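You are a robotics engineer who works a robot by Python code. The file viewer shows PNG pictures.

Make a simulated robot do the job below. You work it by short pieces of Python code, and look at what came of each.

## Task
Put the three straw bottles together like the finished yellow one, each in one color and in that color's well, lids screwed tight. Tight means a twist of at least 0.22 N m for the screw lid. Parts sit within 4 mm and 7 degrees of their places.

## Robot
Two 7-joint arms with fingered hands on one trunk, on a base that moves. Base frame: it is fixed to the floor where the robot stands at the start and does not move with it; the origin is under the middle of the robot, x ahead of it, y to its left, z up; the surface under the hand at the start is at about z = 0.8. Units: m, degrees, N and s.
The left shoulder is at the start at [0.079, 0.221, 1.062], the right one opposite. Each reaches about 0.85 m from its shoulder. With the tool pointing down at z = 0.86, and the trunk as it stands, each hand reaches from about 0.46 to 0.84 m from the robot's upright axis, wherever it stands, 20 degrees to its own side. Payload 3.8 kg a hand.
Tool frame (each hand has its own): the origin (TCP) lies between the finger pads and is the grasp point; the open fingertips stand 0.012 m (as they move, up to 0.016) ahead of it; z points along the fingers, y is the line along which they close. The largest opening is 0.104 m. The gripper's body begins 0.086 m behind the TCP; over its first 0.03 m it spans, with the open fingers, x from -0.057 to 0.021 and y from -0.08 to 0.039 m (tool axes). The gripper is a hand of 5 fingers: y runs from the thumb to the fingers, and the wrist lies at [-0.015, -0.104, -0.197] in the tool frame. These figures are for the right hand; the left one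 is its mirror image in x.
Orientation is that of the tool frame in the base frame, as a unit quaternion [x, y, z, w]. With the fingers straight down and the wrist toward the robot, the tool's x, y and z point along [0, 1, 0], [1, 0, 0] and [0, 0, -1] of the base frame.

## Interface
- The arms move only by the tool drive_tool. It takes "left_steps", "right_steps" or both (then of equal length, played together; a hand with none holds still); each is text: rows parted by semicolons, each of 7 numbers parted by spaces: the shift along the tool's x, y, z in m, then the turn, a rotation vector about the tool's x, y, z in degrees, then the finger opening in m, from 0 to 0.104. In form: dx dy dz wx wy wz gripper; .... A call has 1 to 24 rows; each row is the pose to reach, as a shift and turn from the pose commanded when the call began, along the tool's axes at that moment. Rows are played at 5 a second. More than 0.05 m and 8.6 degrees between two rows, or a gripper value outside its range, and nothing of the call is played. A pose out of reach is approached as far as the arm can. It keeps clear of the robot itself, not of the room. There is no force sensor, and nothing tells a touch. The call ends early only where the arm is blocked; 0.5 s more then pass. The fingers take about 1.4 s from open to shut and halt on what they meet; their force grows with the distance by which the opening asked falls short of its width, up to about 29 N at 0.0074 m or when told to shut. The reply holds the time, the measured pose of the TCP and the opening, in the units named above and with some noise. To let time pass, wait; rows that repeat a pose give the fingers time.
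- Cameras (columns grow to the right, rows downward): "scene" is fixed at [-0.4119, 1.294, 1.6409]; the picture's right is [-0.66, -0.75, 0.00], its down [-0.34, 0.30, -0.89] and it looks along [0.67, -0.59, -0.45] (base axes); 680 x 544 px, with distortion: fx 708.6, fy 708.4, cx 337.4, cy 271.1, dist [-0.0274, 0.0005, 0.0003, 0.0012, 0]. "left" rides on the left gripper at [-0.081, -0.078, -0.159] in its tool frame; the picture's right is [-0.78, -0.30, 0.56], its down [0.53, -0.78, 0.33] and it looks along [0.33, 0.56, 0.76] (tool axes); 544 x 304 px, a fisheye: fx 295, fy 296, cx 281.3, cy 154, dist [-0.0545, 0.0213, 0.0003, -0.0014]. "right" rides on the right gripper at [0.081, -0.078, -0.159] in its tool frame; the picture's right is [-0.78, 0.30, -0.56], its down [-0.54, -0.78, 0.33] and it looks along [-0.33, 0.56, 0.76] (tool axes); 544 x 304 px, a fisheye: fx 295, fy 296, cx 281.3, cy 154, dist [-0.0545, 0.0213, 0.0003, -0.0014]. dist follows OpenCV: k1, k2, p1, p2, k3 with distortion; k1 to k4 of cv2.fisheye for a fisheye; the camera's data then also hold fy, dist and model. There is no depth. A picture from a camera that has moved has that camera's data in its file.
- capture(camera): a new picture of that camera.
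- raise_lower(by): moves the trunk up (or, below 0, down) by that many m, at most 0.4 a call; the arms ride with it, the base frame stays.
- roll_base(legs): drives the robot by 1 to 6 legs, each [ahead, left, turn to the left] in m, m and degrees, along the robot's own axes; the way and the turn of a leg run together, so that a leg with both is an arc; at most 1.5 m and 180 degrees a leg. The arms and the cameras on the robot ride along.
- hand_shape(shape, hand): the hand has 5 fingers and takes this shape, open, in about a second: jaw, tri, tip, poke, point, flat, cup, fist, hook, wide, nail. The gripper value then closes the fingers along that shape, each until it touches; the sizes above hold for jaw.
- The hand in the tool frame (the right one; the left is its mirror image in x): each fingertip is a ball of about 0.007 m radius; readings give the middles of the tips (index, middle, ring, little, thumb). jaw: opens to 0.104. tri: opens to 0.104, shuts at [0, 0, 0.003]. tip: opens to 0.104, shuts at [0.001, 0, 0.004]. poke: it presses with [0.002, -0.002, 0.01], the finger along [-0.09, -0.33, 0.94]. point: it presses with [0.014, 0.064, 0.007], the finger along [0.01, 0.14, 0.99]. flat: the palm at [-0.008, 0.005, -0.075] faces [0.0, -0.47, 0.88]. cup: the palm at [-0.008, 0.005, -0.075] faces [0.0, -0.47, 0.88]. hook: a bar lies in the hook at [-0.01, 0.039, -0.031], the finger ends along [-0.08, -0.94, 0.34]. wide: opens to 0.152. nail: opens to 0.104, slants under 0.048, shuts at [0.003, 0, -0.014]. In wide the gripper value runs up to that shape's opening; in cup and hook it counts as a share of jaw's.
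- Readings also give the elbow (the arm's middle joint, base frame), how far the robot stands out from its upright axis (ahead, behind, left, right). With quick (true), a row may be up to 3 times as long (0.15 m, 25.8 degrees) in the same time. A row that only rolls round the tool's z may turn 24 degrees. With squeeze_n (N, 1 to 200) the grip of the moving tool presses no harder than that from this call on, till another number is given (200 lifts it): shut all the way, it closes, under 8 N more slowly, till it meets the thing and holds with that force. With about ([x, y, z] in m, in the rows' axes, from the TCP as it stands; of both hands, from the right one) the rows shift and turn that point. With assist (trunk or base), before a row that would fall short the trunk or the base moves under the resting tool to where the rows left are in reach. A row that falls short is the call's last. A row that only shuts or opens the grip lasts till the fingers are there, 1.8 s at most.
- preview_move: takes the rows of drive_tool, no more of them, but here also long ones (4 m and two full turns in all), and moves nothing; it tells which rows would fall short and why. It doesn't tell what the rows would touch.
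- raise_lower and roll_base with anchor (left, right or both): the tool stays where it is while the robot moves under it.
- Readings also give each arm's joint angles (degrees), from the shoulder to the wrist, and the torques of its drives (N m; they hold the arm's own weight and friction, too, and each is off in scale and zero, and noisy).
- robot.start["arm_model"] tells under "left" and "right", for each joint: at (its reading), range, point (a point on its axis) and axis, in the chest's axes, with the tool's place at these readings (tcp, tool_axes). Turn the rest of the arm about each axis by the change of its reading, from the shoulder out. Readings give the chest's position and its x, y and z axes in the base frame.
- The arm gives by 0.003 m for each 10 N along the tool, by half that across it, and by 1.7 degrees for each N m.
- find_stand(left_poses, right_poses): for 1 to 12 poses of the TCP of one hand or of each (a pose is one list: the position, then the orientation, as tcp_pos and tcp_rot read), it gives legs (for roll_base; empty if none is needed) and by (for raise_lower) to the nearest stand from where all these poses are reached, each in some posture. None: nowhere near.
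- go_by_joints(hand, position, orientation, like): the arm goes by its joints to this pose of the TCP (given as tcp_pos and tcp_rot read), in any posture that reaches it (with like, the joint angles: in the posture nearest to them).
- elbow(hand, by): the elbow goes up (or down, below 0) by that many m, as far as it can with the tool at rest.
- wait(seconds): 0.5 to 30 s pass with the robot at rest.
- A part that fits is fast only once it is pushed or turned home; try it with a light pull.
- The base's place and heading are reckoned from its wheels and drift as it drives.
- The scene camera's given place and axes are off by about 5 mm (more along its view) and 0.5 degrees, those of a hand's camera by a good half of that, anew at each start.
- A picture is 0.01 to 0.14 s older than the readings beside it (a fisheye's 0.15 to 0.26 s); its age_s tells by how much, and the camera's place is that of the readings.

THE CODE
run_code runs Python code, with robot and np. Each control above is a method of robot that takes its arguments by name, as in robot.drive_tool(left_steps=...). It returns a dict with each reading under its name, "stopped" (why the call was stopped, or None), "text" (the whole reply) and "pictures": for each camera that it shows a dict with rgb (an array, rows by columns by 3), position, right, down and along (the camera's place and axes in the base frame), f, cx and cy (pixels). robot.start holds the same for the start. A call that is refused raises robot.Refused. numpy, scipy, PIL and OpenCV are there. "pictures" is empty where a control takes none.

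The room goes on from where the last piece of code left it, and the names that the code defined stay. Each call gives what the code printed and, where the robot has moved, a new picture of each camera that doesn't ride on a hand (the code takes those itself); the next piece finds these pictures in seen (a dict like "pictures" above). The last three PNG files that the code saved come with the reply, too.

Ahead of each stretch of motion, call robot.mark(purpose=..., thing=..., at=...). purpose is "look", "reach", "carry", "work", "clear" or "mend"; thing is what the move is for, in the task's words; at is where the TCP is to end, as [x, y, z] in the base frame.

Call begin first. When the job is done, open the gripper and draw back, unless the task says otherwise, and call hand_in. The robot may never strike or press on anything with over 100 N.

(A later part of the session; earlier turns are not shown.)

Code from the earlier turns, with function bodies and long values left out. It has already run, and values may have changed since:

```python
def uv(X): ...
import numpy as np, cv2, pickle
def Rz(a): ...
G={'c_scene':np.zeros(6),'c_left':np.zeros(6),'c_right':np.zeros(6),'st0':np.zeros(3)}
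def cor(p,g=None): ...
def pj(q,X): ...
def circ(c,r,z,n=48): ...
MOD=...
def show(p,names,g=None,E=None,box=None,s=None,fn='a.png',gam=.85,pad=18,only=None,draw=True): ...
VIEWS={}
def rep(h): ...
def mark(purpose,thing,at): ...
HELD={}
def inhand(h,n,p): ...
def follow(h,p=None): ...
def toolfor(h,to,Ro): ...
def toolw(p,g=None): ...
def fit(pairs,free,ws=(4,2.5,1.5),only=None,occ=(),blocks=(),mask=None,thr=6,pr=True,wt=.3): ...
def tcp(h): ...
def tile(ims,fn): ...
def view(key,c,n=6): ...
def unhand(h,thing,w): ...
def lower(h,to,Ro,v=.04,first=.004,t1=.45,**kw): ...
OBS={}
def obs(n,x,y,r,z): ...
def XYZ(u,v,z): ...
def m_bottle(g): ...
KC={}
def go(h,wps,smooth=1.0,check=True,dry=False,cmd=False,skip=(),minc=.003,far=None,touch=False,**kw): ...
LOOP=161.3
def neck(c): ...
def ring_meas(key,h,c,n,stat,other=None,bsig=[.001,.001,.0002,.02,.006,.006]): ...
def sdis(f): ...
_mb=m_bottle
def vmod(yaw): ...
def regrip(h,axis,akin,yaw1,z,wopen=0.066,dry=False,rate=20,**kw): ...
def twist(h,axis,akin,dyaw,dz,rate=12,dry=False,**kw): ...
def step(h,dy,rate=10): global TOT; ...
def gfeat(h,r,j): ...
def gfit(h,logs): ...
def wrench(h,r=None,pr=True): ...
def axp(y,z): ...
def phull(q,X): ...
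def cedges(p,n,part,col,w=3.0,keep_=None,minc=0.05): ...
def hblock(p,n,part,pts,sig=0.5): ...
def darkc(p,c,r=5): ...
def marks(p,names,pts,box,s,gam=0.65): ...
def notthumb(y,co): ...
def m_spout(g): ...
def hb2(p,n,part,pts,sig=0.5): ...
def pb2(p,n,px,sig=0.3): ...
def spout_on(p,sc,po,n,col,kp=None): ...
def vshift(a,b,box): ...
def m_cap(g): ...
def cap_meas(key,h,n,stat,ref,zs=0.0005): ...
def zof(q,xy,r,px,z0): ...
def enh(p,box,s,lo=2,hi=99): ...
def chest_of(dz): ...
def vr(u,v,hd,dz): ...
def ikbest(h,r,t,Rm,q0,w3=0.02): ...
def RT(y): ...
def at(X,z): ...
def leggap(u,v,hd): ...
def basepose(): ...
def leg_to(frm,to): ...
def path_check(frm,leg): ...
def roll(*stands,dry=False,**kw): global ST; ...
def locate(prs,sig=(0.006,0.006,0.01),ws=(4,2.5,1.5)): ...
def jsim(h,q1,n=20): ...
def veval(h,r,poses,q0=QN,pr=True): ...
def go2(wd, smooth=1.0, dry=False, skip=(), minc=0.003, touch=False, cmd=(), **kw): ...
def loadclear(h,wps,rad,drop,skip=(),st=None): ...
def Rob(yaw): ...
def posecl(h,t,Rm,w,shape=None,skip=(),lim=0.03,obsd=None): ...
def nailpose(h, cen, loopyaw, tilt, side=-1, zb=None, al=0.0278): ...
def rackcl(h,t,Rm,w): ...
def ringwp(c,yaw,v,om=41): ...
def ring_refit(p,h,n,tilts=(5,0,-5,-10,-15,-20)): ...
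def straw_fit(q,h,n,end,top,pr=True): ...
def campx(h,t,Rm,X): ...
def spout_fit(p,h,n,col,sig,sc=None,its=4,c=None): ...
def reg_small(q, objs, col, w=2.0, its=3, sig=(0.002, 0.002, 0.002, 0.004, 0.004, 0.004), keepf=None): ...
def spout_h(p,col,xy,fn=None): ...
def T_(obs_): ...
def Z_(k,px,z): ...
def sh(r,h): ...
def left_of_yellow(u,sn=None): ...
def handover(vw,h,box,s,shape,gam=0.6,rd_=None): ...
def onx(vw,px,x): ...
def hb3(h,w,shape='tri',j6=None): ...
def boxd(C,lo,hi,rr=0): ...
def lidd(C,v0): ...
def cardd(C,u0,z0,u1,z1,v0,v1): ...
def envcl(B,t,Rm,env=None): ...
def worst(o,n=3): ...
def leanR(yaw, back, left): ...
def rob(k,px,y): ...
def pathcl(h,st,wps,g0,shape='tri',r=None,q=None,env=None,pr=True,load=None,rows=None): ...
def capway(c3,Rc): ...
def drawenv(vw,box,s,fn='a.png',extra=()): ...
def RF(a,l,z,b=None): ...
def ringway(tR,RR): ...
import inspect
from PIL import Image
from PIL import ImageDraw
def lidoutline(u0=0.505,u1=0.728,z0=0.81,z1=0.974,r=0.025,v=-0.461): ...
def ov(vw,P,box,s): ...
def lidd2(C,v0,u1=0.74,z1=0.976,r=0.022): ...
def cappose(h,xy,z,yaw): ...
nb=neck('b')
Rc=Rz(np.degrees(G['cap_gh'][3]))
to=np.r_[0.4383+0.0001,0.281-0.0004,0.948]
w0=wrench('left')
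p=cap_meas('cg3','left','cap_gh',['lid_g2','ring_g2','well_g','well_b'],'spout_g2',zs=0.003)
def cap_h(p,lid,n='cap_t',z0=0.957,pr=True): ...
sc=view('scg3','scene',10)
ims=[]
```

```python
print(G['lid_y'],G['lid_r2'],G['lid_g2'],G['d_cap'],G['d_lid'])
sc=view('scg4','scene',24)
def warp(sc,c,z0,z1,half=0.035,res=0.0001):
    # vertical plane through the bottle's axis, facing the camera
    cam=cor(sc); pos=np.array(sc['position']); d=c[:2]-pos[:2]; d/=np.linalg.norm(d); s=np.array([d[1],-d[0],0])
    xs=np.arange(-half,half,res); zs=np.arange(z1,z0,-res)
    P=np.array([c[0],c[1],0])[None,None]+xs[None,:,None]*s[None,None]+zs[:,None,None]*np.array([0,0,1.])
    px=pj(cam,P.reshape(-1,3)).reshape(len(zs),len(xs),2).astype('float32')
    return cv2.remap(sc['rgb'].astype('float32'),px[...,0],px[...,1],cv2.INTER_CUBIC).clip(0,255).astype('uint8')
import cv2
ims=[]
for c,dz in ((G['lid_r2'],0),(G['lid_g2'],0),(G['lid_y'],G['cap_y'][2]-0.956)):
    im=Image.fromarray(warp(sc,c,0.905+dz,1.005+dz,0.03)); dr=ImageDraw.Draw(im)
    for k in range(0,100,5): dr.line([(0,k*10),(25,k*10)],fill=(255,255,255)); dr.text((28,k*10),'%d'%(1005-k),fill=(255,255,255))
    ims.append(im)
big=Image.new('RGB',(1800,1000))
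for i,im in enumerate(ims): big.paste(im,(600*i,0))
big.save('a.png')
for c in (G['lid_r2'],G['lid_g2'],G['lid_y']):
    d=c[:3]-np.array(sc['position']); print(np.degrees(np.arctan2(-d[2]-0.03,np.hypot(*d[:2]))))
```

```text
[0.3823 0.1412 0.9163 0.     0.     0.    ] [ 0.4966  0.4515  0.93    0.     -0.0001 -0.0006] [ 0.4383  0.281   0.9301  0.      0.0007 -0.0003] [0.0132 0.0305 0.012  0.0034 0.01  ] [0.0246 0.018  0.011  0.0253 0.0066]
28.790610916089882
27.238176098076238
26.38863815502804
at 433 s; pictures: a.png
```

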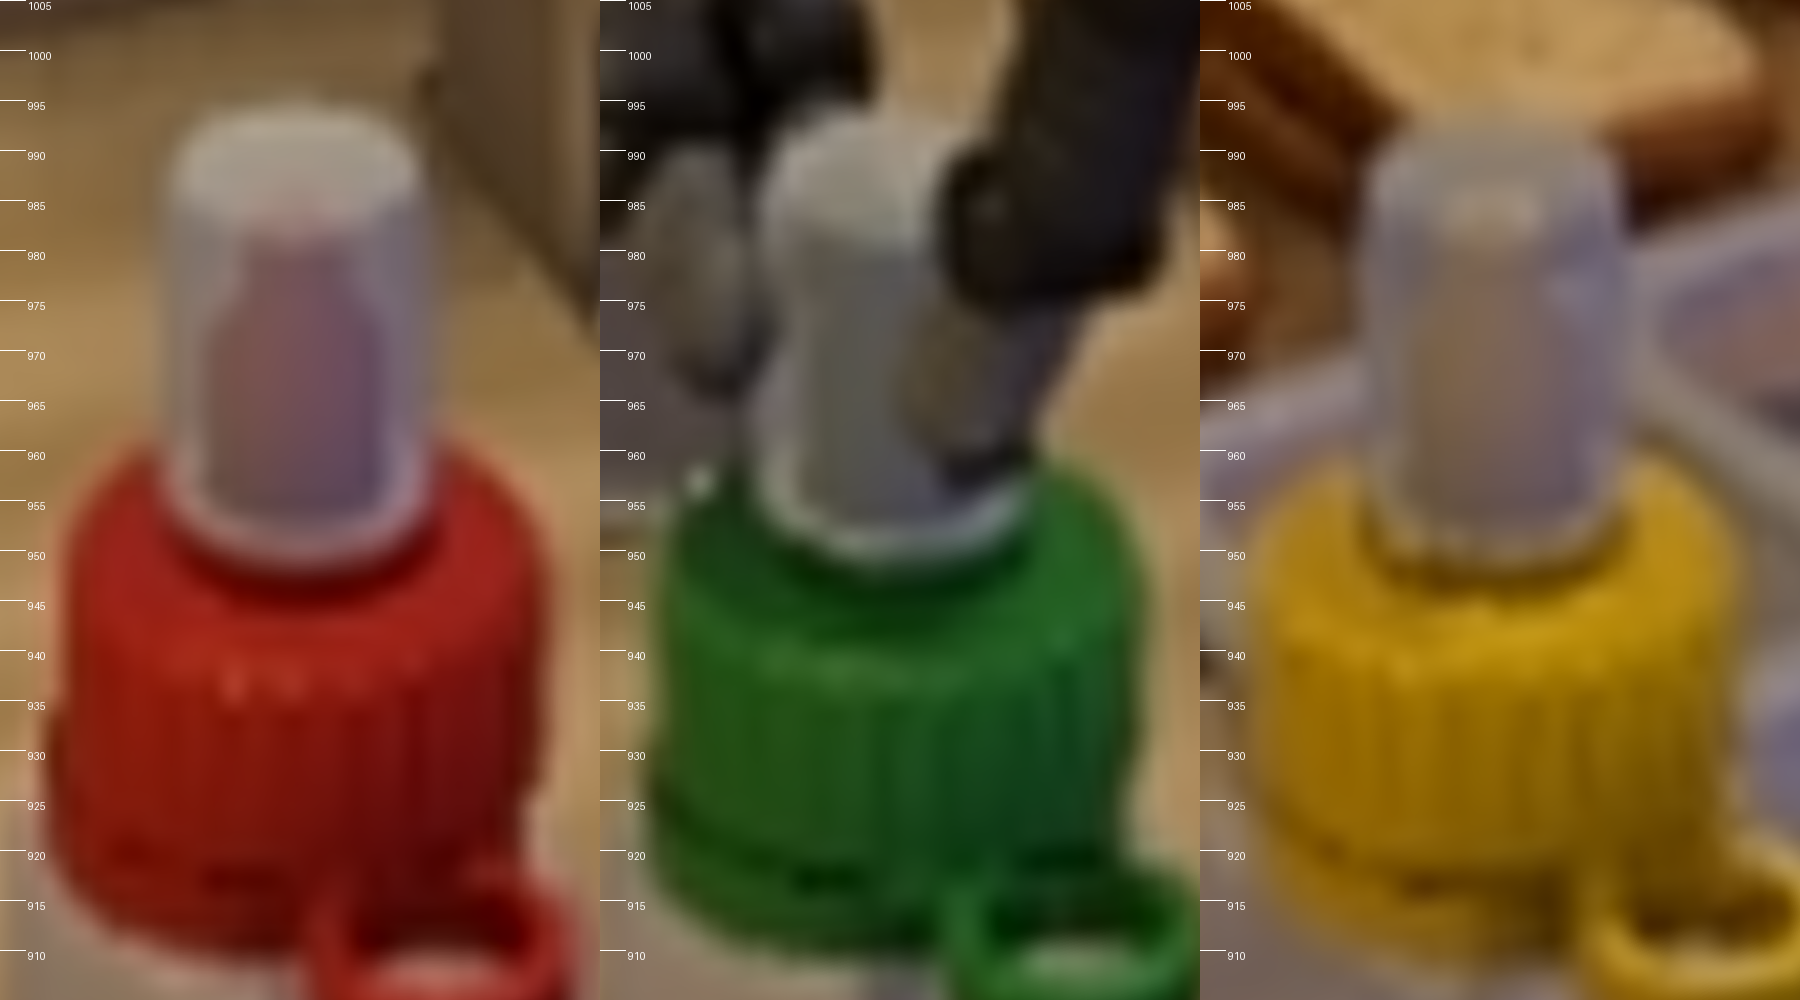

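```python
unhand('left','cap for the green bottle',0.04)
HELD.pop('left',None)
tl0,Rl0=tcp('left')
hd=basepose()[2]
wl=[(tl0+[0,0,0.04],Rl0,None,0.1),(tl0+XYZ(-0.02,-0.03,0.085),RT(hd-12),0.05,0.15),(RF(0.42,0.27,1.075),RT(hd-10),0.066,0.15)]
mark('clear','green bottle',wl[-1][0])
r=go('left',wl,skip=('green','spout_gg'),cmd=False,far=False)
sc=view('scg5','scene',16)
ims=[]
for c,dz in ((G['lid_r2'],0),(G['lid_g2'],0),(G['lid_y'],G['cap_y'][2]-0.956)):
    im=Image.fromarray(warp(sc,c,0.905+dz,1.005+dz,0.03)); dr=ImageDraw.Draw(im)
    for k in range(0,100,5): dr.line([(0,k*10),(25,k*10)],fill=(255,255,255)); dr.text((28,k*10),'%d'%(1005-k),fill=(255,255,255))
    ims.append(im)
big=Image.new('RGB',(1800,1000))
for i,im in enumerate(ims): big.paste(im,(600*i,0))
big.resize((1260,700)).save('a.png')
roll((-0.04,0.3,5),(-0.04,0.75,-15),dry=True);roll((-0.04,0.75,-15),dry=True)
print(OBS.keys())
```

```text
clear: {'bottle_g_neck': (25, 'thumb', 0), 'bottle_g_lid': (13, 'thumb', 0)} elbow end [0.01  0.37  1.138] q [119.  86. -78. 130.  90. -83.  36.] ikerr 0.0000
left t=437.0 tcp [0.3445 0.1689 1.0742] yaw -4.50 tilt [-0.02 -0.22] grip 0.0674 q [109.3, 85.3, -67.8, 130.3, 89.3, -83.1, 36.4] tq [7.55, -1.74, 6.35, -2.2, -0.34, 0.57, -0.05]
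   actual-aim uvz mm [ 0.4 -0.9 -0.8] deg [-0.22 -0.05 -0.  ] | actual-cmd [ 0.6 -0.9 -1.1] [ 0.03 -0.09  0.04] elbow [0.0104, 0.3723, 1.1351]
leg [  0.075   0.445 -19.007] gaps (legs, table edge) [0.212 0.045]
leg [ -0.039   0.451 -20.   ] gaps (legs, table edge) [0.094 0.094]
leg [  0.032   0.915 -39.007] gaps (legs, table edge) [0.094 0.045]
dict_keys(['yel_cap', 'yel_lid', 'yel_loop', 'straw_2', 'bottle_r', 'boot_r', 'boot_b', 'boot_g', 'cap_2', 'lunch0', 'lunch1', 'lunch2', 'lunch3', 'lunch4', 'lunch5', 'lunch6', 'lunch7', 'lunch8', 'lunchb0', 'lunchb1', 'lunchb2', 'lunchb3', 'lunchb4', 'lunchb5', 'well_r', 'well_b', 'well_g', 'bottle_r_lid', 'bottle_r_loop', 'cap_rr', 'box0', 'box1', 'box2', 'box3', 'box4', 'box5', 'box6', 'box7', 'box8', 'box9', 'box10', 'box11', 'box12', 'box13', 'box14', 'box15', 'box16', 'box17', 'box18', 'box19', 'box20', 'box21', 'box22', 'box23', 'box24', 'box25', 'box26', 'box27', 'box28', 'box29', 'box30', 'box31', 'box32', 'box33', 'box34', 'box35', 'box36', 'box37', 'box38', 'box39', 'box40', 'box41', 'box42', 'box43', 'box44', 'box45', 'box46', 'box47', 'card48', 'card49', 'card50', 'card51', 'card52', 'card53', 'card54', 'card55', 'card56', 'card57', 'card58', 'card59', 'card60', 'card61', 'card62', 'card63', 'card64', 'card65', 'card66', 'card67', 'card68', 'card69', 'card70', 'card71', 'card72', 'card73', 'card74', 'card75', 'card76', 'card77', 'card78', 'card79', 'card80', 'card81', 'card82', 'card83', 'card84', 'card85', 'card86', 'card87', 'card88', 'card89', 'card90', 'card91', 'card92', 'card93', 'card94', 'card95', 'card96', 'card97', 'card98', 'card99', 'card100', 'card101', 'card102', 'card103', 'card104', 'card105', 'card106', 'card107', 'card108', 'card109', 'card110', 'card111', 'card112', 'card113', 'card114', 'card115',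 'card116', 'card117', 'card118', 'card119', 'card120', 'card121', 'card122', 'card123', 'card124', 'card125', 'card126', 'card127', 'card128', 'card129', 'card130', 'card131', 'card132', 'card133', 'card134', 'card135', 'card136', 'card137', 'card138', 'card139', 'card140', 'card141', 'card142', 'card143', 'card144', 'card145', 'card146', 'card147', 'card148', 'card149', 'card150', 'card151', 'card152', 'card153', 'card154', 'card155', 'card156', 'card157', 'card158', 'card159', 'card160', 'card161', 'card162', 'card163', 'card164', 'card165', 'card166', 'card167', 'wall168', 'wall169', 'wall170', 'wall171', 'wall172', 'wall173', 'wall174', 'wall175', 'wall176', 'wall177', 'wall178', 'wall179', 'wall180', 'wall181', 'wall182', 'wall183', 'wall184', 'wall185', 'wall186', 'wall187', 'wall188', 'wall189', 'wall190', 'wall191', 'wall192', 'wall193', 'wall194', 'wall195', 'wall196', 'wall197', 'wall198', 'wall199', 'wall200', 'wall201', 'wall202', 'wall203', 'wall204', 'wall205', 'wall206', 'wall207', 'wall208', 'wall209', 'wall210', 'wall211', 'lid_b', 'spout_b', 'bottle_b', 'bottle_b_neck', 'bottle_g', 'bottle_g_neck', 'rack0', 'rack1', 'rack2', 'rack3', 'rack4', 'rack5', 'rack6', 'rack7', 'rack8', 'rack9', 'rack10', 'rack11', 'ring_g_loop', 'ring_g_band', 'bottle_g_lid', 'spout_gg'])
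at 437 s; pictures: scene, a.png
```

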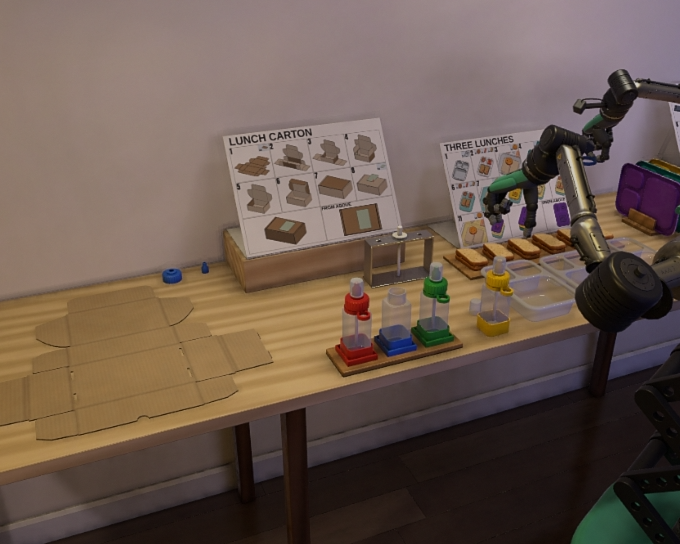

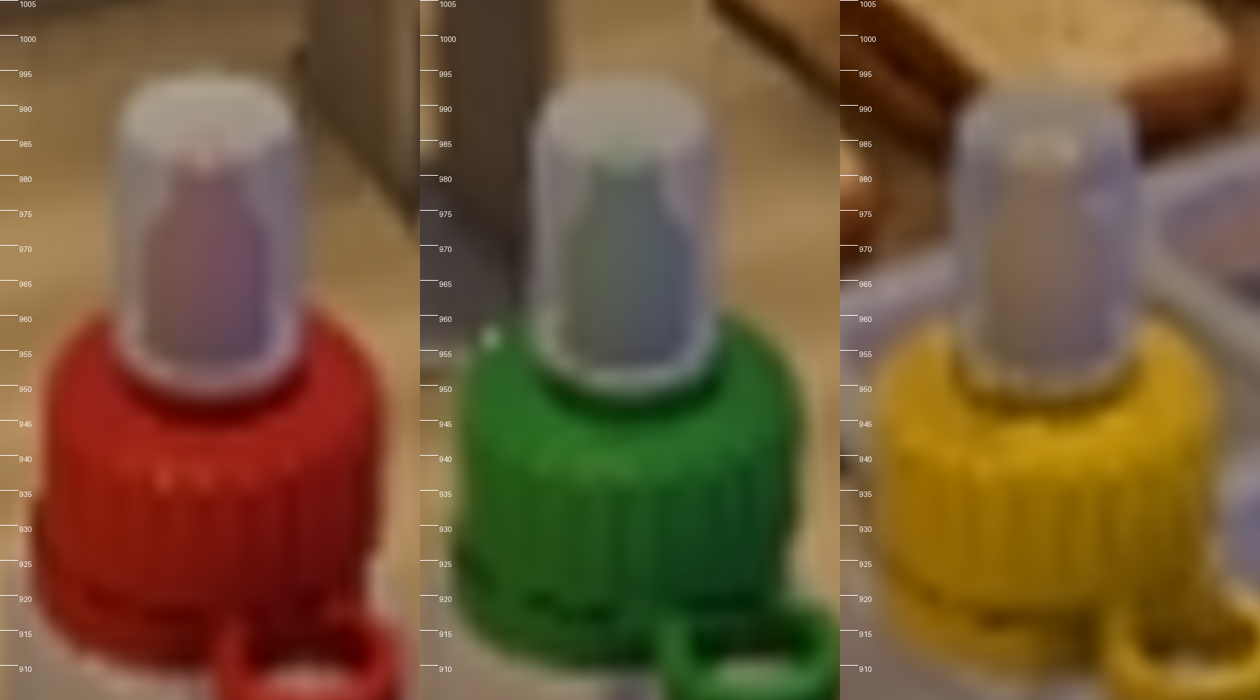

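```python
print(OBS['cap_rr'],OBS['spout_gg'],OBS['bottle_r_lid'],OBS['bottle_r_loop'],OBS['bottle_b'],OBS['bottle_b_neck'],OBS['straw_2'],OBS['ring_g_loop'])
print(sdis(obs))
print(sdis(posecl))
```

```text
(np.float64(0.4965711221385645), np.float64(0.4514858848058592), 0.0135, 0.987) (0.4383, 0.281, 0.009, 0.984) (np.float64(0.4965711221385645), np.float64(0.4514858848058592), 0.0246, 0.955) (np.float64(0.46322783084597935), np.float64(0.4621266049778125), 0.0135, 0.929) (np.float64(0.467536908204464), np.float64(0.3658673186751659), 0.025, 0.92) (np.float64(0.467536908204464), np.float64(0.3658673186751659), 0.019, 0.944) (np.float64(0.6965017878737286), np.float64(0.12191152188253383), 0.006, 0.9425) (np.float64(0.4057107582724932), np.float64(0.2935707050163984), 0.014, 0.929)
LOAD_FAST_LOAD_FAST:x, y LOAD_FAST_LOAD_FAST:r, z BUILD_TUPLE:4 OBS n STORE_SUBSCR: RETURN_CONST:None
MAKE_CELL:n SHAPE h [] STORE_FAST_LOAD_FAST:old, shape COPY:1 TO_BOOL: POP_JUMP_IF_TRUE:to L1 POP_TOP: old SHAPE h STORE_SUBSCR: handballs LOAD_FAST_LOAD_FAST:h, w call2 STORE_FAST_LOAD_FAST:B, old SHAPE h STORE_SUBSCR: np .array|self B GET_ITER: LOAD_FAST_AND_CLEAR:b SWAP:2 BUILD_LIST:0 SWAP:2 GET_ITER: FOR_ITER:to L4 STORE_FAST_LOAD_FAST:b, t LOAD_FAST_LOAD_FAST:Rm, b #1 [] op@ op+ LIST_APPEND:2 JUMP_BACKWARD:to L3 END_FOR: POP_TOP: SWAP:2 ->b call1 ->C np .array|self B GET_ITER: LOAD_FAST_AND_CLEAR:b SWAP:2 BUILD_LIST:0 SWAP:2 GET_ITER: FOR_ITER:to L8 STORE_FAST_LOAD_FAST:b, b #2 [] LIST_APPEND:2 JUMP_BACKWARD:to L7 END_FOR: POP_TOP: SWAP:2 ->b call1 ->rad BUILD_MAP:0 ->res obsd COPY:1 TO_BOOL: POP_JUMP_IF_TRUE:to L10 POP_TOP: OBS L10::items|self call0 GET_ITER: L11::1 FOR_ITER:to L17 UNPACK_SEQUENCE:2 STORE_DEREF:n UNPACK_SEQUENCE:4 STORE_FAST_STORE_FAST:x, y ->r_ ->z any n BUILD_TUPLE:1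 #<code object <genexpr> at 0x7f5a71f6dce0, file "code201", line 6> MAKE_FUNCTION: SET_FUNCTION_ATTRIBUTE:closure skip GET_ITER: call0 call1 TO_BOOL: POP_JUMP_IF_FALSE:to L12 JUMP_BACKWARD:to L11 L12::np .hypot|self C #None #None BUILD_SLICE:2 #0 BUILD_TUPLE:2 [] x op- C #None #None BUILD_SLICE:2 #1 BUILD_TUPLE:2 [] y op- call2 r_ op- ->dh np .hypot|self np .maximum|self dh #0 call2 np .maximum|self C #None #None BUILD_SLICE:2 #2 BUILD_TUPLE:2 [] z op- #0 call2 call2 rad op- ->d d .argmin|self call0 ->j n .startswith|self #('box', 'card', 'wall', 'lunch', 'rack') call1 TO_BOOL: POP_JUMP_IF_FALSE:to L13 n .rstrip|self #'0123456789' call1 JUMP_FORWARD:to L14 L13::n L14::kk d j [] lim COMPARE_OP:bool(<) POP_JUMP_IF_TRUE:to L15 JUMP_BACKWARD:to L11 L15::d j [] #1000.0 op* res .get|self kk #(99,) call2 #0 [] COMPARE_OP:bool(<) POP_JUMP_IF_TRUE:to L16 EXTENDED_ARG:1 JUMP_BACKWARD:to L11 L16::int round d j [] #1000.0 op* call1 call1 B j [] #0 [] BUILD_TUPLE:2 res kk STORE_SUBSCR: EXTENDED_ARG:1 JUMP_BACKWARD:to L11 L17::END_FOR POP_TOP: res RETURN_VALUE: L18::2 POP_TOP: SWAP:2 ->b RERAISE:0 L19::2 POP_TOP: SWAP:2 ->b RERAISE:0 COPY_FREE_VARS:1 RETURN_GENERATOR: POP_TOP: .0 GET_ITER: FOR_ITER:to L3 ->s n .startswith|self s call1 YIELD_VALUE:0 POP_TOP: JUMP_BACKWARD:to L2 END_FOR: POP_TOP: RETURN_CONST:None CALL_INTRINSIC_1:INTRINSIC_STOPITERATION_ERROR RERAISE:1
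at 437 s; pictures: none, as the robot has not moved
```

```python
obs('cap_gg',0.4383,0.281,0.0135,0.987)
def cyl(n):
    x,y,r,z=OBS[n]; c=uv(np.array([x,y,0]))
    return lambda C:np.hypot(np.maximum(np.hypot(C[:,0]-c[0],C[:,1]-c[1])-r,0),np.maximum(C[:,2]-z,0))
ENVW={n:cyl(n) for n in ('cap_rr','cap_gg','bottle_r_lid','bottle_g_lid','bottle_r_loop','ring_g_loop','bottle_r','bottle_g','yel_cap','yel_lid','yel_loop')}
for ly in (LOOP+7,LOOP):
  tP,RP_=toolfor('right',at(nb,0.9235),Rz(ly))
  print(ly,uv(tP))
  for w in (0.016,0.03,0.036):
    print(w,worst(envcl(hb3('right',w,'nail'),tP,RP_,ENVW),4))
```

```text
168.3 [0.2979 0.4917 0.9205]
0.016 [(14, 'bottle_g_lid', 'finger'), (25, 'cap_gg', 'finger'), (29, 'bottle_g', 'finger'), (29, 'ring_g_loop', 'curl')]
0.03 [(8, 'bottle_g_lid', 'finger'), (20, 'cap_gg', 'finger'), (23, 'bottle_g', 'finger'), (27, 'bottle_r_lid', 'thumb')]
0.036 [(6, 'bottle_g_lid', 'finger'), (17, 'cap_gg', 'finger'), (21, 'bottle_g', 'finger'), (25, 'bottle_r_lid', 'thumb')]
161.3 [0.2977 0.4953 0.9205]
0.016 [(17, 'bottle_g_lid', 'finger'), (26, 'bottle_r_lid', 'thumb'), (27, 'cap_gg', 'finger'), (27, 'cap_rr', 'thumb')]
0.03 [(11, 'bottle_g_lid', 'finger'), (22, 'bottle_r_lid', 'thumb'), (23, 'cap_gg', 'finger'), (26, 'bottle_g', 'finger')]
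0.036 [(9, 'bottle_g_lid', 'finger'), (20, 'bottle_r_lid', 'thumb'), (21, 'cap_gg', 'finger'), (24, 'bottle_g', 'finger')]
at 437 s; pictures: none, as the robot has not moved
```

```python
mark('carry','blue ring',toolfor('right',at(nb,0.9235),Rz(LOOP+7))[0])
r=roll((-0.04,0.75,-15))
rep('left');rep('right')
pr_=view('z1r','right',6); pl_=view('z1l','left',6)
follow('right',pr_)
names=['well_r','well_b','well_g','lid_g2','lid_r2','ring_g2','ring_r4','lid_y','boot_y','cap_2','straw_2','ring_bh','lid_b','spout_b']
a=show(pr_,names,box=(0,0,544,304),s=2.5,fn='a.png'); b=show(pl_,names,box=(0,0,544,304),s=2.5,fn='b.png')
```

```text
leg [  0.032   0.915 -39.007] gaps (legs, table edge) [0.094 0.045]
now at [ -0.055   0.73  -13.693] clock 442.3 None
left t=442.3 tcp [0.6806 0.7101 1.0745] yaw -42.46 tilt [-0.1  -0.08] grip 0.0674 q [109.2, 85.3, -67.9, 130.3, 89.3, -83.0, 36.3] tq [7.22, -1.61, 6.01, -1.87, -0.49, 0.56, 0.03]
right t=442.3 tcp [0.4514 0.254  1.0695] yaw -67.75 tilt [-10.98   2.57] grip 0.0147 q [128.5, 54.6, -94.5, 112.5, 80.9, -109.1, 82.9] tq [12.43, -2.75, 7.62, -2.31, -0.63, 0.03, 0.06]
Traceback (most recent call last):
  File "code321", line 7, in <module>
    a=show(pr_,names,box=(0,0,544,304),s=2.5,fn='a.png'); b=show(pl_,names,box=(0,0,544,304),s=2.5,fn='b.png')
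  File "code52", line 14, in shapes
    return {n:([s_@Rm.T+t for s_ in ss],sg) for n,ss,sg in MOD[kind](g)}
                                                           ~~~~~~~~~^^^
TypeError: cyl() takes 1 positional argument but 3 were given
at 442 s; pictures: scene
```

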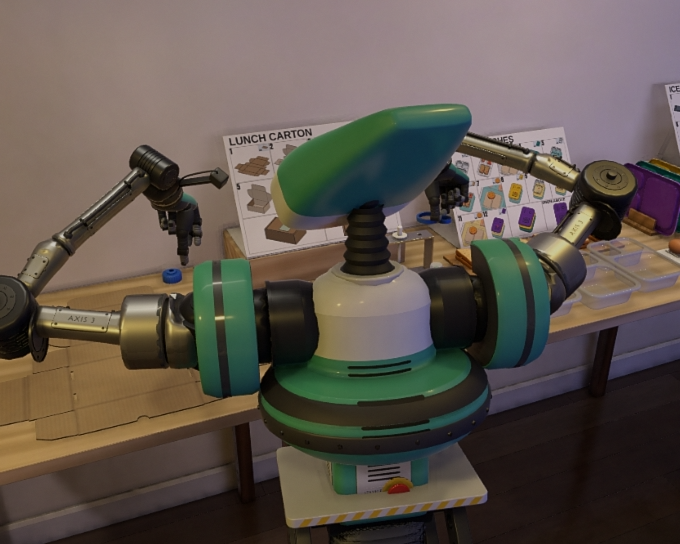

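```python
import gc,types
obscyl=cyl
olds=[f for f in gc.get_objects() if isinstance(f,types.FunctionType) and f.__name__=='cyl']
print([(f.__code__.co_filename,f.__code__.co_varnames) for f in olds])
codes=[c for c in gc.get_objects() if isinstance(c,types.CodeType) and c.co_name=='cyl']; print(len(codes))
for k,f in MOD.items():
    if 'cyl' in f.__code__.co_names: print(k,sdis(f)[:900]); print()
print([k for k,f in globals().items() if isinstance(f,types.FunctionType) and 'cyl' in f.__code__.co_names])
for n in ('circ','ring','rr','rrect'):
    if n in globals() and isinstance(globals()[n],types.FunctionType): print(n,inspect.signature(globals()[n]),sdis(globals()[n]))
```

```text
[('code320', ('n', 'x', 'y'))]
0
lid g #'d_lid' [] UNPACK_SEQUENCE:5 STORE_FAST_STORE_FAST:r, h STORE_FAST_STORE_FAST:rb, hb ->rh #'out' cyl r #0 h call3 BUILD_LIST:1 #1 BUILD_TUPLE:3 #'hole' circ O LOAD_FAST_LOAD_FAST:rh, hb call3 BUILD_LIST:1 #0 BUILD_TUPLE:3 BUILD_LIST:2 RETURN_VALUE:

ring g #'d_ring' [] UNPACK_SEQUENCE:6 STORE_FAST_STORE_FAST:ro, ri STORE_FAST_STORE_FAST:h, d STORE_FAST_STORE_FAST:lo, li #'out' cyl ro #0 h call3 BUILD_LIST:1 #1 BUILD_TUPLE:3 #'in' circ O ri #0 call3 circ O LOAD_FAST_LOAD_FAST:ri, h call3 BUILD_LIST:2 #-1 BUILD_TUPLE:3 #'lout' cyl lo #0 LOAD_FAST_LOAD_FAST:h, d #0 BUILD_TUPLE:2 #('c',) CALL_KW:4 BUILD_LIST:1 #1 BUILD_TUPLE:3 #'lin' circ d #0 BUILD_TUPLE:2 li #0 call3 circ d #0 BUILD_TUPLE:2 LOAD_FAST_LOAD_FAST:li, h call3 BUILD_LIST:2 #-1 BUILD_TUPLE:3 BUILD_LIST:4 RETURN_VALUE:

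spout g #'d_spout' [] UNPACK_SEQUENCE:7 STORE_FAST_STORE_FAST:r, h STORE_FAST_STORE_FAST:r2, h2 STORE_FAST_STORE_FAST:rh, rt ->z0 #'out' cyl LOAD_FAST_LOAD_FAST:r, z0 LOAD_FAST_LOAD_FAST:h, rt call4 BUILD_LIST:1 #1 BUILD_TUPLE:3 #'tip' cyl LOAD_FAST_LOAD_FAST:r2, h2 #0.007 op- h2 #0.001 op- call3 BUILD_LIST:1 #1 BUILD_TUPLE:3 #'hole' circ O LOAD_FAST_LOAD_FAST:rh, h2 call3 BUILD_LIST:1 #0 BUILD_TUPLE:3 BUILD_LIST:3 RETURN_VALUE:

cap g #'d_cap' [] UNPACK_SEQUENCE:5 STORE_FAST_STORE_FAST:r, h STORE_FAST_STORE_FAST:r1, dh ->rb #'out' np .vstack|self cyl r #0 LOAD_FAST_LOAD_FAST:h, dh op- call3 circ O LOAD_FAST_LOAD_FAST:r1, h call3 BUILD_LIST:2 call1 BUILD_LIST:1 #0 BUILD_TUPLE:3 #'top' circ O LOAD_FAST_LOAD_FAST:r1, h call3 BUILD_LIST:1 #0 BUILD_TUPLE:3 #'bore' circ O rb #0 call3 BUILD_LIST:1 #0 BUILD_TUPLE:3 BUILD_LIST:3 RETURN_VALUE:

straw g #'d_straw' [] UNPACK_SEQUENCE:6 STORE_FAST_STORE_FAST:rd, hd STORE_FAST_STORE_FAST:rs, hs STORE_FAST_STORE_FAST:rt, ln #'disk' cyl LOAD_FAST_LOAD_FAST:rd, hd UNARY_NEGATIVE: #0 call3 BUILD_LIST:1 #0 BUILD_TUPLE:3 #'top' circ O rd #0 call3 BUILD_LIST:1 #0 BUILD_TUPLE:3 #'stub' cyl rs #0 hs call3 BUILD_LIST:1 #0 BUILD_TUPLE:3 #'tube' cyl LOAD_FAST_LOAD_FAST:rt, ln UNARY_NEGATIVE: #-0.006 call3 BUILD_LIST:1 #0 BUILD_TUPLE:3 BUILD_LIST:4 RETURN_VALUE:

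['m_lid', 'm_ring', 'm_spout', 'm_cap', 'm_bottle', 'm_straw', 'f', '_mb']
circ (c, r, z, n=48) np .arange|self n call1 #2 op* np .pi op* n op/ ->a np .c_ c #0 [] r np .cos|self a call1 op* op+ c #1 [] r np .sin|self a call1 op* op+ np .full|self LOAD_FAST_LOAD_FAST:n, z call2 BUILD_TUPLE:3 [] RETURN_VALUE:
at 442 s; pictures: none, as the robot has not moved
```

```python
def cyl(r,z0,z1,r1=None,c=(0,0)):
    return np.vstack([circ(c,r,z0),circ(c,r if r1 is None else r1,z1)])
print(sdis(m_bottle)[:1200]); print(sdis(_mb)[:900])
v_=VIEWS['cg2']; g0=G['lid_g2'].copy()
cap_h(VIEWS['cg3'],'lid_g2')
a=show(pr_,names,box=(0,0,544,304),s=2.5,fn='a.png'); b=show(pl_,names,box=(0,0,544,304),s=2.5,fn='b.png')
```

```text
g #'d_bottle' [] UNPACK_SEQUENCE:10 STORE_FAST_STORE_FAST:w, rc STORE_FAST_STORE_FAST:h, rn STORE_FAST_STORE_FAST:hn, rm STORE_FAST_STORE_FAST:wt_, rct STORE_FAST_STORE_FAST:ht, zc #'out' np .vstack|self rsq LOAD_FAST_LOAD_FAST:w, zc op- rc #0 call3 rsq LOAD_FAST_LOAD_FAST:w, rc zc call3 rsq LOAD_FAST_LOAD_FAST:w, rc h call3 rsq LOAD_FAST_LOAD_FAST:wt_, rct ht call3 BUILD_LIST:4 call1 BUILD_LIST:1 #0 BUILD_TUPLE:3 #'mouth' circ O LOAD_FAST_LOAD_FAST:rm, hn call3 BUILD_LIST:1 #0 BUILD_TUPLE:3 #'neck' cyl LOAD_FAST_LOAD_FAST:rn, ht hn call3 BUILD_LIST:1 #0 BUILD_TUPLE:3 #'top' rsq LOAD_FAST_LOAD_FAST:wt_, rct ht call3 BUILD_LIST:1 #0 BUILD_TUPLE:3 #'nbase' circ O LOAD_FAST_LOAD_FAST:rn, ht call3 BUILD_LIST:1 #0 BUILD_TUPLE:3 BUILD_LIST:5 RETURN_VALUE:
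g #'d_bottle' [] UNPACK_SEQUENCE:10 STORE_FAST_STORE_FAST:w, rc STORE_FAST_STORE_FAST:h, rn STORE_FAST_STORE_FAST:hn, rm STORE_FAST_STORE_FAST:wt_, rct STORE_FAST_STORE_FAST:ht, zc #'out' np .vstack|self rsq LOAD_FAST_LOAD_FAST:w, zc op- rc #0 call3 rsq LOAD_FAST_LOAD_FAST:w, rc zc call3 rsq LOAD_FAST_LOAD_FAST:w, rc h call3 rsq LOAD_FAST_LOAD_FAST:wt_, rct ht call3 BUILD_LIST:4 call1 BUILD_LIST:1 #0 BUILD_TUPLE:3 #'mouth' circ O LOAD_FAST_LOAD_FAST:rm, hn call3 BUILD_LIST:1 #0 BUILD_TUPLE:3 #'neck' cyl LOAD_FAST_LOAD_FAST:rn, ht hn call3 BUILD_LIST:1 #0 BUILD_TUPLE:3 #'top' rsq LOAD_FAST_LOAD_FAST:wt_, rct ht call3 BUILD_LIST:1 #0 BUILD_TUPLE:3 #'nbase' circ O LOAD_FAST_LOAD_FAST:rn, ht call3 BUILD_LIST:1 #0 BUILD_TUPLE:3 BUILD_LIST:5 RETURN_VALUE:
med res 0.201 n 125
cap_t [0.4383 0.281  0.957 ] [ 0.   -0.18 -0.5 ] moved [-0.  0.  0.] sd [0.05 0.05 0.3 ] [0.   0.63 0.8 ]
at 442 s; pictures: a.png, b.png
```

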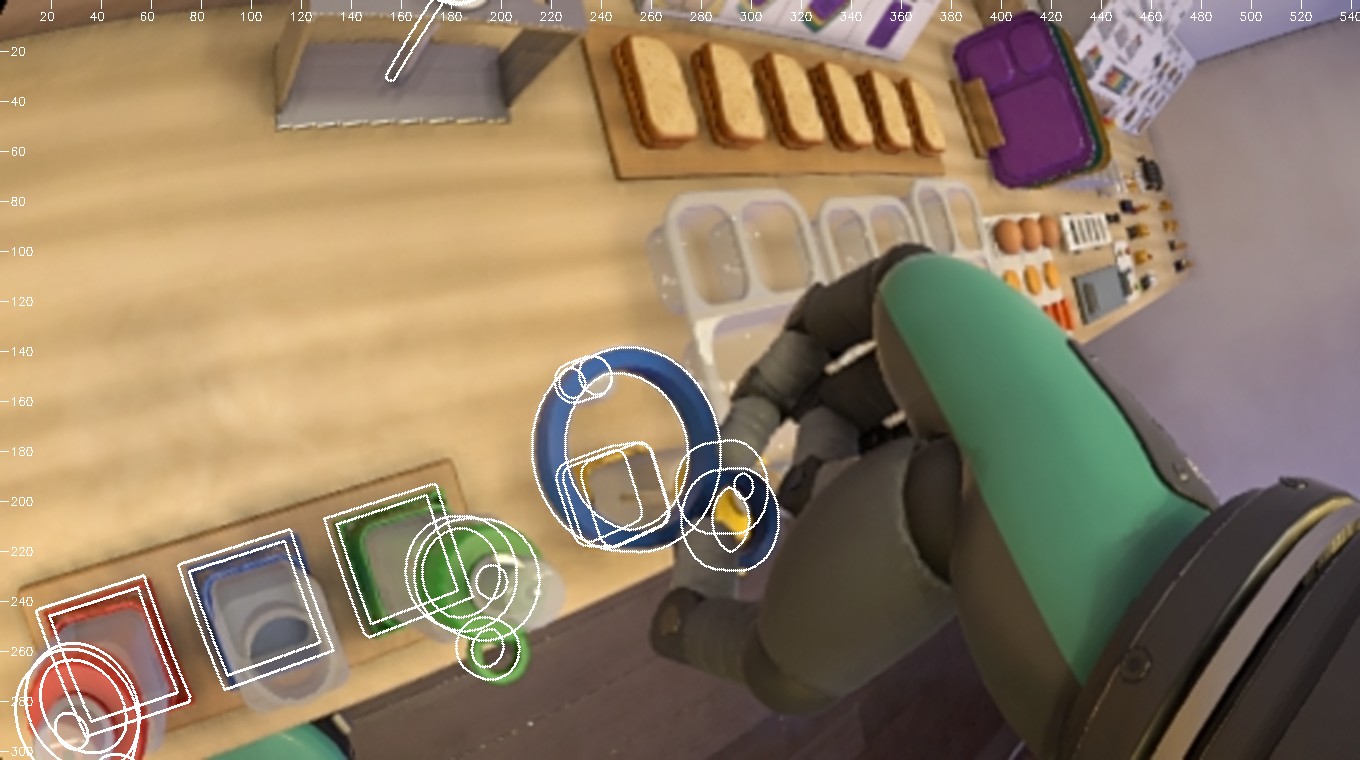

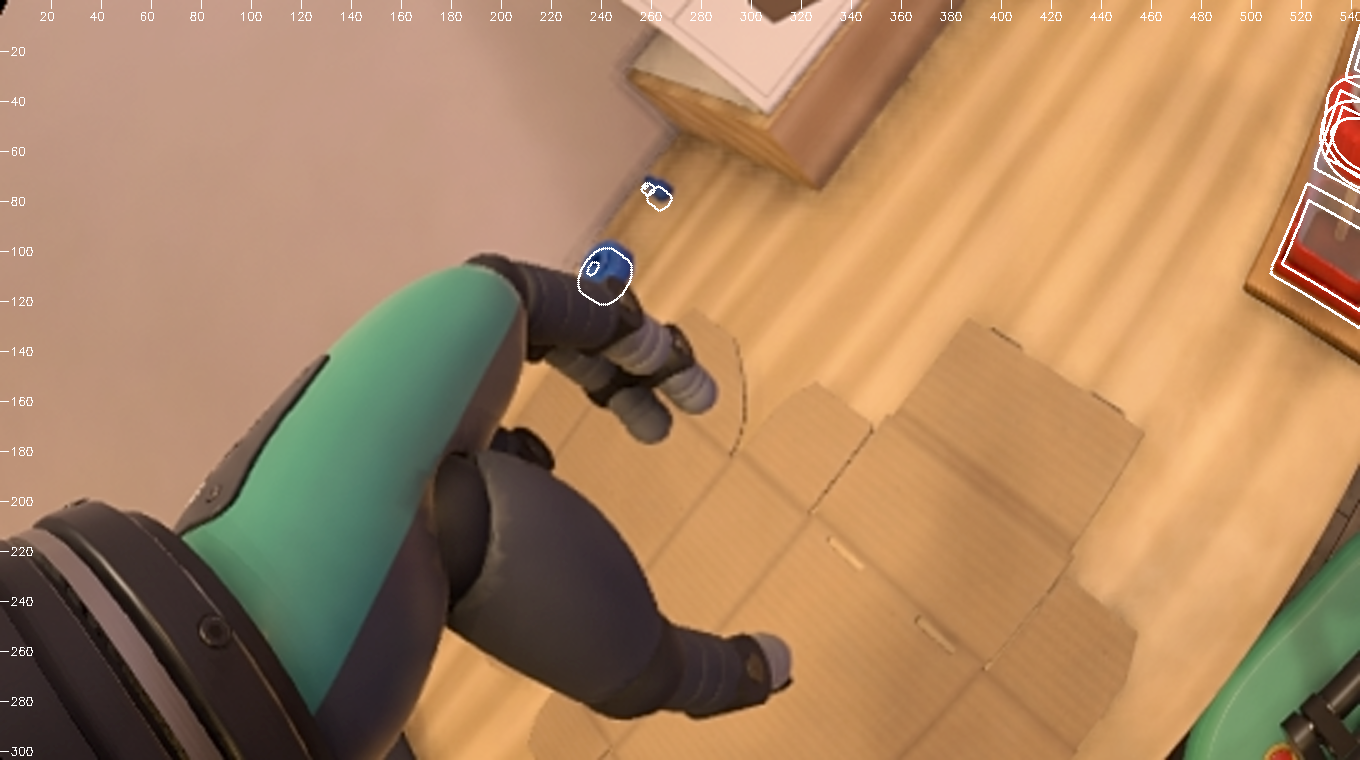

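```python
E=locate([(pr_,['well_r','well_b','well_g','lid_g2','lid_r2','ring_g2']),(pl_,['well_r','lid_r2'])])
E=locate([(pr_,['well_r','well_b','well_g','lid_g2','lid_r2','ring_g2']),(pl_,['well_r','lid_r2'])])
KC.pop('left',None);KC.pop('right',None)
print(basepose())
q_=dict(pr_); q_.pop('hm',None)
follow('right',q_)
E2=fit([(q_,['ring_bh'])],{'ring_bh':(None,[0.003,0.003,0.003,0.1,0.1,0.1])},ws=(4,2.5,1.5),wt=0.1)
inhand('right','ring_bh',q_)
a=show(pr_,['well_r','well_b','well_g','lid_g2','lid_r2','ring_g2','bottle_b'],E=E,box=(0,170,240,304),s=5,fn='a.png')
b=show(pl_,names,box=(200,20,340,130),s=7,fn='b.png')
print(sdis(ring_meas))
```

```text
med res 0.368 n 781
st5 [-0.0031  0.0097  0.0063] [0.0004 0.0004 0.0012]
med res 0.367 n 780
st5 [-0.0032  0.0096  0.0067] [0.0004 0.0004 0.0012]
(np.float64(-0.05431569594670143), np.float64(0.7301768380412802), np.float64(-13.21848482321764))
med res 0.156 n 282
ring_bh [0.4825 0.2674 1.0706] [-157.32   -1.74    2.81] moved [-0.3 -0.7 -0.6] sd [0.16 0.31 0.5 ] [0.48 0.54 0.52]
in hand ring_bh [ 0.0287  0.     -0.0058] yaw -90.44 axis [-5.89 -7.12]
MAKE_CELL:h MAKE_CELL:q MAKE_CELL:sh view key h call2 STORE_FAST_LOAD_FAST:p, p .pop|self #'hm' call1 POP_TOP: follow h p call2 POP_TOP: #'bottle_' c op+ ->b fit LOAD_FAST_LOAD_FAST:p, stat BUILD_TUPLE:2 BUILD_LIST:1 p #'vk' [] #0 #0.0007 BUILD_LIST:1 #3 op* #0.001 BUILD_LIST:1 #3 op* op+ BUILD_TUPLE:2 BUILD_MAP:1 #0.1 #(3, 1.5) LOAD_FAST_LOAD_FAST:b, n BUILD_LIST:2 #False #('wt', 'ws', 'occ', 'pr') CALL_KW:6 POP_TOP: follow h p call2 POP_TOP: p BUILD_LIST:1 ->vs other TO_BOOL: POP_JUMP_IF_FALSE:to L3 view key #'o' op+ other #8 call3 STORE_FAST_LOAD_FAST:o, o .pop|self #'hm' call1 POP_TOP: fit LOAD_FAST_LOAD_FAST:o, stat BUILD_LIST:0 #('well_g', 'boot_g2', 'ring_g', 'spout_r') LIST_EXTEND:1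 #None #'ring_g' STAT CONTAINS_OP:0 POP_JUMP_IF_FALSE:to L1 #4 JUMP_FORWARD:to L2 #2 BINARY_SLICE: op+ BUILD_TUPLE:2 BUILD_LIST:1 o #'vk' [] VS BUILD_MAP:1 #0.05 #(3, 1.5) #False #('wt', 'ws', 'pr') CALL_KW:5 POP_TOP: vs .append|self o call1 POP_TOP: fit vs GET_ITER: LOAD_FAST_AND_CLEAR:v SWAP:2 BUILD_LIST:0 SWAP:2 GET_ITER: FOR_ITER:to L6 STORE_FAST_LOAD_FAST:v, v n BUILD_LIST:1 BUILD_TUPLE:2 LIST_APPEND:2 JUMP_BACKWARD:to L5 END_FOR: POP_TOP: SWAP:2 ->v n #None BUILD_LIST:0 #(0.002, 0.002, 0.0015, 0.1, 0.1, 0.1) LIST_EXTEND:1 BUILD_TUPLE:2 BUILD_MAP:1 #0.1 #(3, 2, 1.5) #('wt', 'ws') CALL_KW:4 ->E1 inhand h LOAD_FAST_LOAD_FAST:n, p call3 POP_TOP: cor p call1 STORE_DEREF:q shapes n G call2 STORE_DEREF:sh h q sh BUILD_TUPLE:3 #<code object offring at 0x7f5a71b3df70, file "code69", line 9> MAKE_FUNCTION: SET_FUNCTION_ATTRIBUTE:closure ->offring fit LOAD_FAST_LOAD_FAST:p, b BUILD_LIST:1 BUILD_TUPLE:2 BUILD_LIST:1 b #None bsig BUILD_TUPLE:2 BUILD_MAP:1 #0.1 #(3, 2, 1.5) #4 offring #('wt', 'ws', 'thr', 'mask') CALL_KW:6 ->E2 print #'ring-neck uvz mm' uv G n [] #None #3 BINARY_SLICE: neck c call1 op- call1 #1000.0 op* .round|self #2 call1 #'tilt about u,v' uv np .r_ np .degrees|self G n [] #4 #None BINARY_SLICE: call1 #0 BUILD_TUPLE:2 [] call1 .round|self #1 call1 call4 POP_TOP: tile vs GET_ITER: LOAD_FAST_AND_CLEAR:v SWAP:2 BUILD_LIST:0 SWAP:2 GET_ITER: FOR_ITER:to L12 ->v show LOAD_FAST_LOAD_FAST:v, n b BUILD_LIST:2 LOAD_FAST_LOAD_FAST:E1, E2 op+ #None LOAD_FAST_LOAD_FAST:v, p IS_OP:0 POP_JUMP_IF_FALSE:to L10 #6 JUMP_FORWARD:to L11 L10::9 L11::6 #('E', 'fn', 's', 'pad') CALL_KW:6 LIST_APPEND:2 JUMP_BACKWARD:to L9 L12::END_FOR POP_TOP: L13::2 ->v #'a.png' call2 POP_TOP: p RETURN_VALUE: L14::2 POP_TOP: SWAP:2 ->v RERAISE:0 L15::2 POP_TOP: SWAP:2 ->v RERAISE:0 COPY_FREE_VARS:3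 px2n q u call2 ->nn sdf q sh #'out' [] #0 [] nn call3 #295 op* #2.5 COMPARE_OP:> sdf q sh #'in' [] #0 [] nn call3 #295 op* #-2.5 COMPARE_OP:< op| h #'left' COMPARE_OP:bool(==) POP_JUMP_IF_FALSE:to L1 u #None #None BUILD_SLICE:2 #0 BUILD_TUPLE:2 [] #300 COMPARE_OP:> op& RETURN_VALUE: u #None #None BUILD_SLICE:2 #0 BUILD_TUPLE:2 [] #265 COMPARE_OP:< op& RETURN_VALUE:
at 442 s; pictures: a.png, b.png
```

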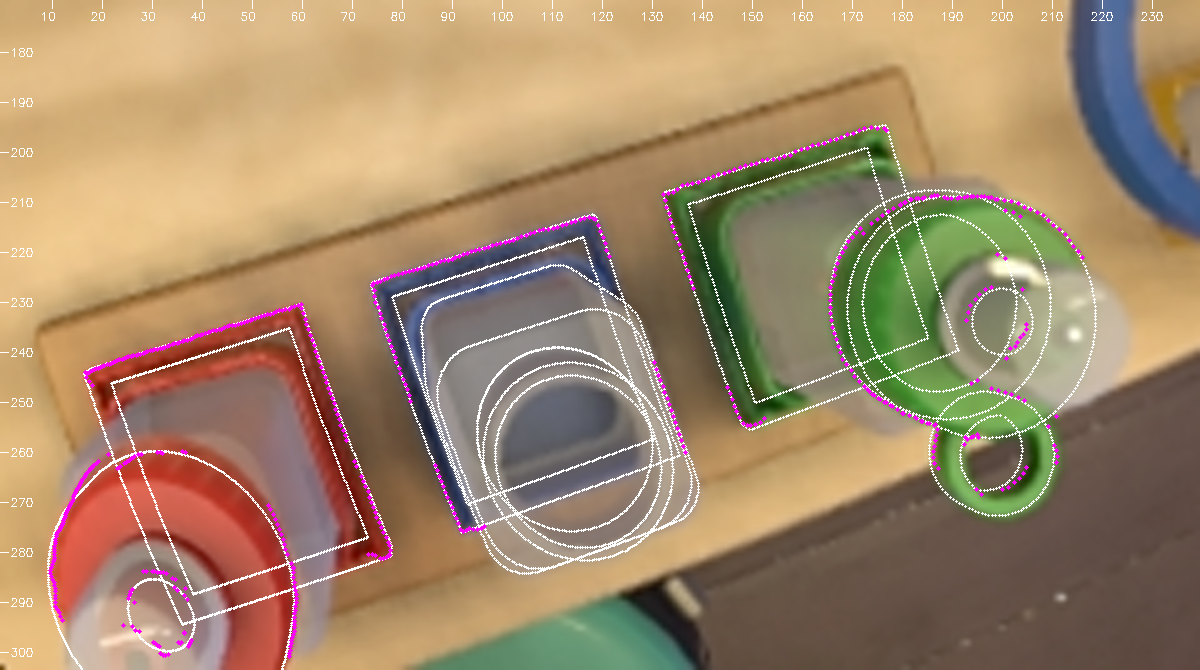

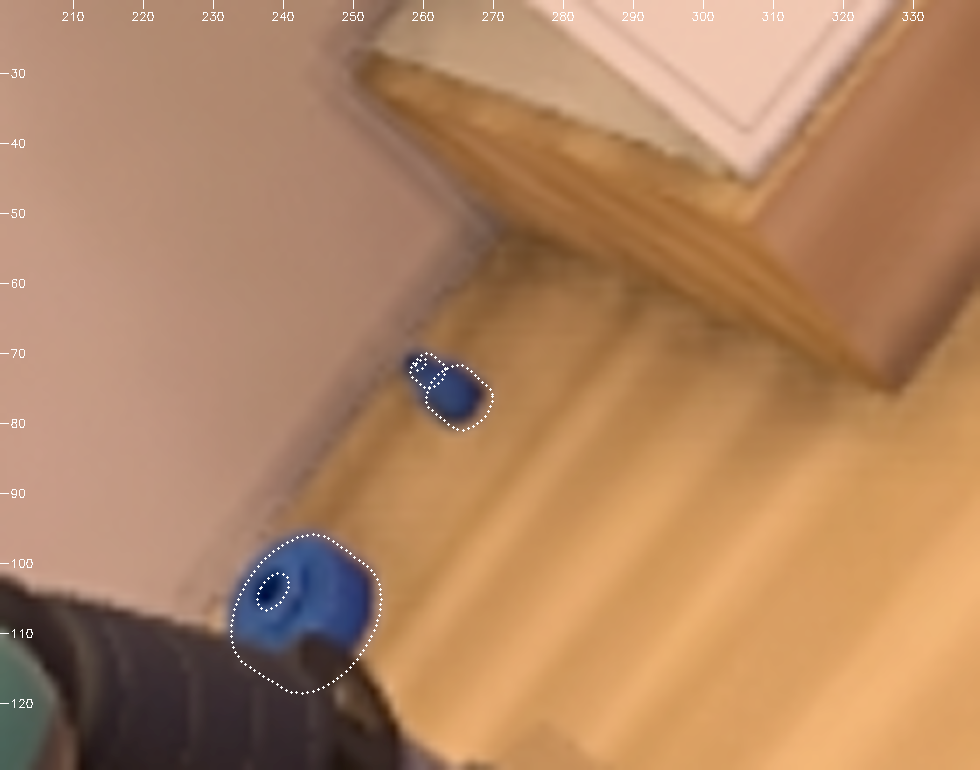

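```python
t0,R0=tcp('right')
nb=neck('b')
tH,RH=toolfor('right',at(nb,0.9545),Rz(LOOP+7))
wps=[(at(tH,1.04)+XYZ(0.04,-0.035,0),RH,None,0.1,25),(at(tH,1.0)+XYZ(0.004,0,0),RH,None,0.08),(tH,RH,None,0.06)]
c,e,sim=pathcl('right',(t0,R0),wps,0.0,'nail',env=ENVW,load=0.016)
for s in sim: print(s[0].round(0),round(s[2],4))
print(go('right',wps,dry=True,skip=('bottle_b',)))
print(sdis(loadclear)[:1500])
```

```text
18 rows [(27, 'cap_gg', 'finger', 17), (28, 'bottle_g_lid', 'finger', 18), (39, 'cap_rr', 'thumb', 17), (41, 'bottle_r_lid', 'thumb', 17)] q [ 121.   41. -102.  122.   92. -111.  145.] elbow [0.135 0.285 1.194] ikerr 0.0071
[ 128.   54.  -95.  113.   81. -109.   83.] 0.0
[ 128.   54.  -95.  113.   81. -109.   84.] 0.0
[ 128.   53.  -95.  113.   82. -111.   88.] 0.0
[ 128.   51.  -95.  112.   83. -112.   94.] 0.0
[ 127.   49.  -95.  112.   84. -114.  101.] 0.0
[ 127.   48.  -95.  112.   86. -115.  108.] 0.002
[ 127.   46.  -96.  111.   88. -115.  114.] 0.0054
[ 128.   44.  -97.  111.   91. -115.  121.] 0.007
[ 128.   42.  -99.  110.   94. -115.  127.] 0.0071
[ 129.   41. -100.  111.   96. -115.  131.] 0.0048
[ 129.   41. -100.  114.   96. -115.  134.] 0.0018
[ 128.   41. -100.  116.   97. -115.  137.] 0.0004
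[ 127.   40. -101.  118.   98. -114.  140.] 0.0
[ 126.   40. -101.  120.   97. -114.  142.] 0.0
[ 125.   40. -101.  121.   96. -113.  143.] 0.0002
[ 123.   41. -102.  121.   95. -112.  144.] 0.0002
[ 122.   41. -102.  122.   93. -112.  144.] 0.0002
[ 121.   41. -102.  122.   92. -111.  145.] 0.0001
[ 121.   41. -102.  122.   92. -111.  145.] 0.0
   clear: {'bottle_g_lid': (20, 'finger', 18), 'spout_gg': (19, 'finger', 18), 'cap_gg': (14, 'finger', 17)} elbow end [0.218 0.217 1.194] q [ 121.   41. -102.  122.   92. -111.  145.] ikerr 0.0071
18 rows: every row is in reach
True
st COPY:1 TO_BOOL: POP_JUMP_IF_TRUE:to L1 POP_TOP: tcp h call1 ->st plan BUILD_LIST:0 st LIST_EXTEND:1 GRIP h [] LIST_APPEND:1 wps LIST_APPEND:1 CALL_INTRINSIC_1:INTRINSIC_LIST_TO_TUPLE CALL_FUNCTION_EX:0 ->rows BUILD_MAP:0 ->out st #0 [] BUILD_LIST:1 rows GET_ITER: LOAD_FAST_AND_CLEAR:r_ SWAP:2 BUILD_LIST:0 SWAP:2 GET_ITER: FOR_ITER:to L4 STORE_FAST_LOAD_FAST:r_, st #0 [] st #1 [] r_ #None #3 BINARY_SLICE: op@ op+ LIST_APPEND:2 JUMP_BACKWARD:to L3 END_FOR: POP_TOP: SWAP:2 ->r_ op+ ->pts np .array|self zip pts #None #-1 BINARY_SLICE: pts #1 #None BINARY_SLICE: call2 GET_ITER: LOAD_FAST_AND_CLEAR:a LOAD_FAST_AND_CLEAR:b LOAD_FAST_AND_CLEAR:s SWAP:4 BUILD_LIST:0 SWAP:2 GET_ITER: FOR_ITER:to L10 UNPACK_SEQUENCE:2 STORE_FAST_STORE_FAST:a, b #(0, 0.33, 0.66, 1) GET_ITER: GET_ITER: FOR_ITER:to L9 STORE_FAST_LOAD_FAST:s, a LOAD_FAST_LOAD_FAST:b, a op- s op* op+ LIST_APPEND:3 JUMP_BACKWARD:to L8 END_FOR: POP_TOP: JUMP_BACKWARD:to L7 L10::END_FOR POP_TOP: L11::4 ->s ->b ->a call1 ->pts OBS .items|self call0 GET_ITER: L12::1 FOR_ITER:to L19 UNPACK_SEQUENCE:2 ->k UNPACK_SEQUENCE:4 STORE_FAST_STORE_FAST:x, y ->r_ ->z skip TO_BOOL: POP_JUMP_IF_FALSE:to L13 k .startswith|self tuple skip call1 call1 TO_BOOL: POP_JUMP_IF_FALSE:to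 L15 JUMP_FORWARD:to L14 L13::to L15 L14::to L12 L15::np .hypot|self pts #None #None BUILD_SLICE:2 #0 BUILD_TUPLE:2 [] x op- pts #None #None BUILD_SLICE:2 #1 BUILD_TUPLE:2 [] y op- call2 r_ op- rad op- ->dr pts #None #None BUILD_SLICE:2 #2 BUILD_TUPLE:2 [] drop op- z
at 442 s; pictures: scene
```

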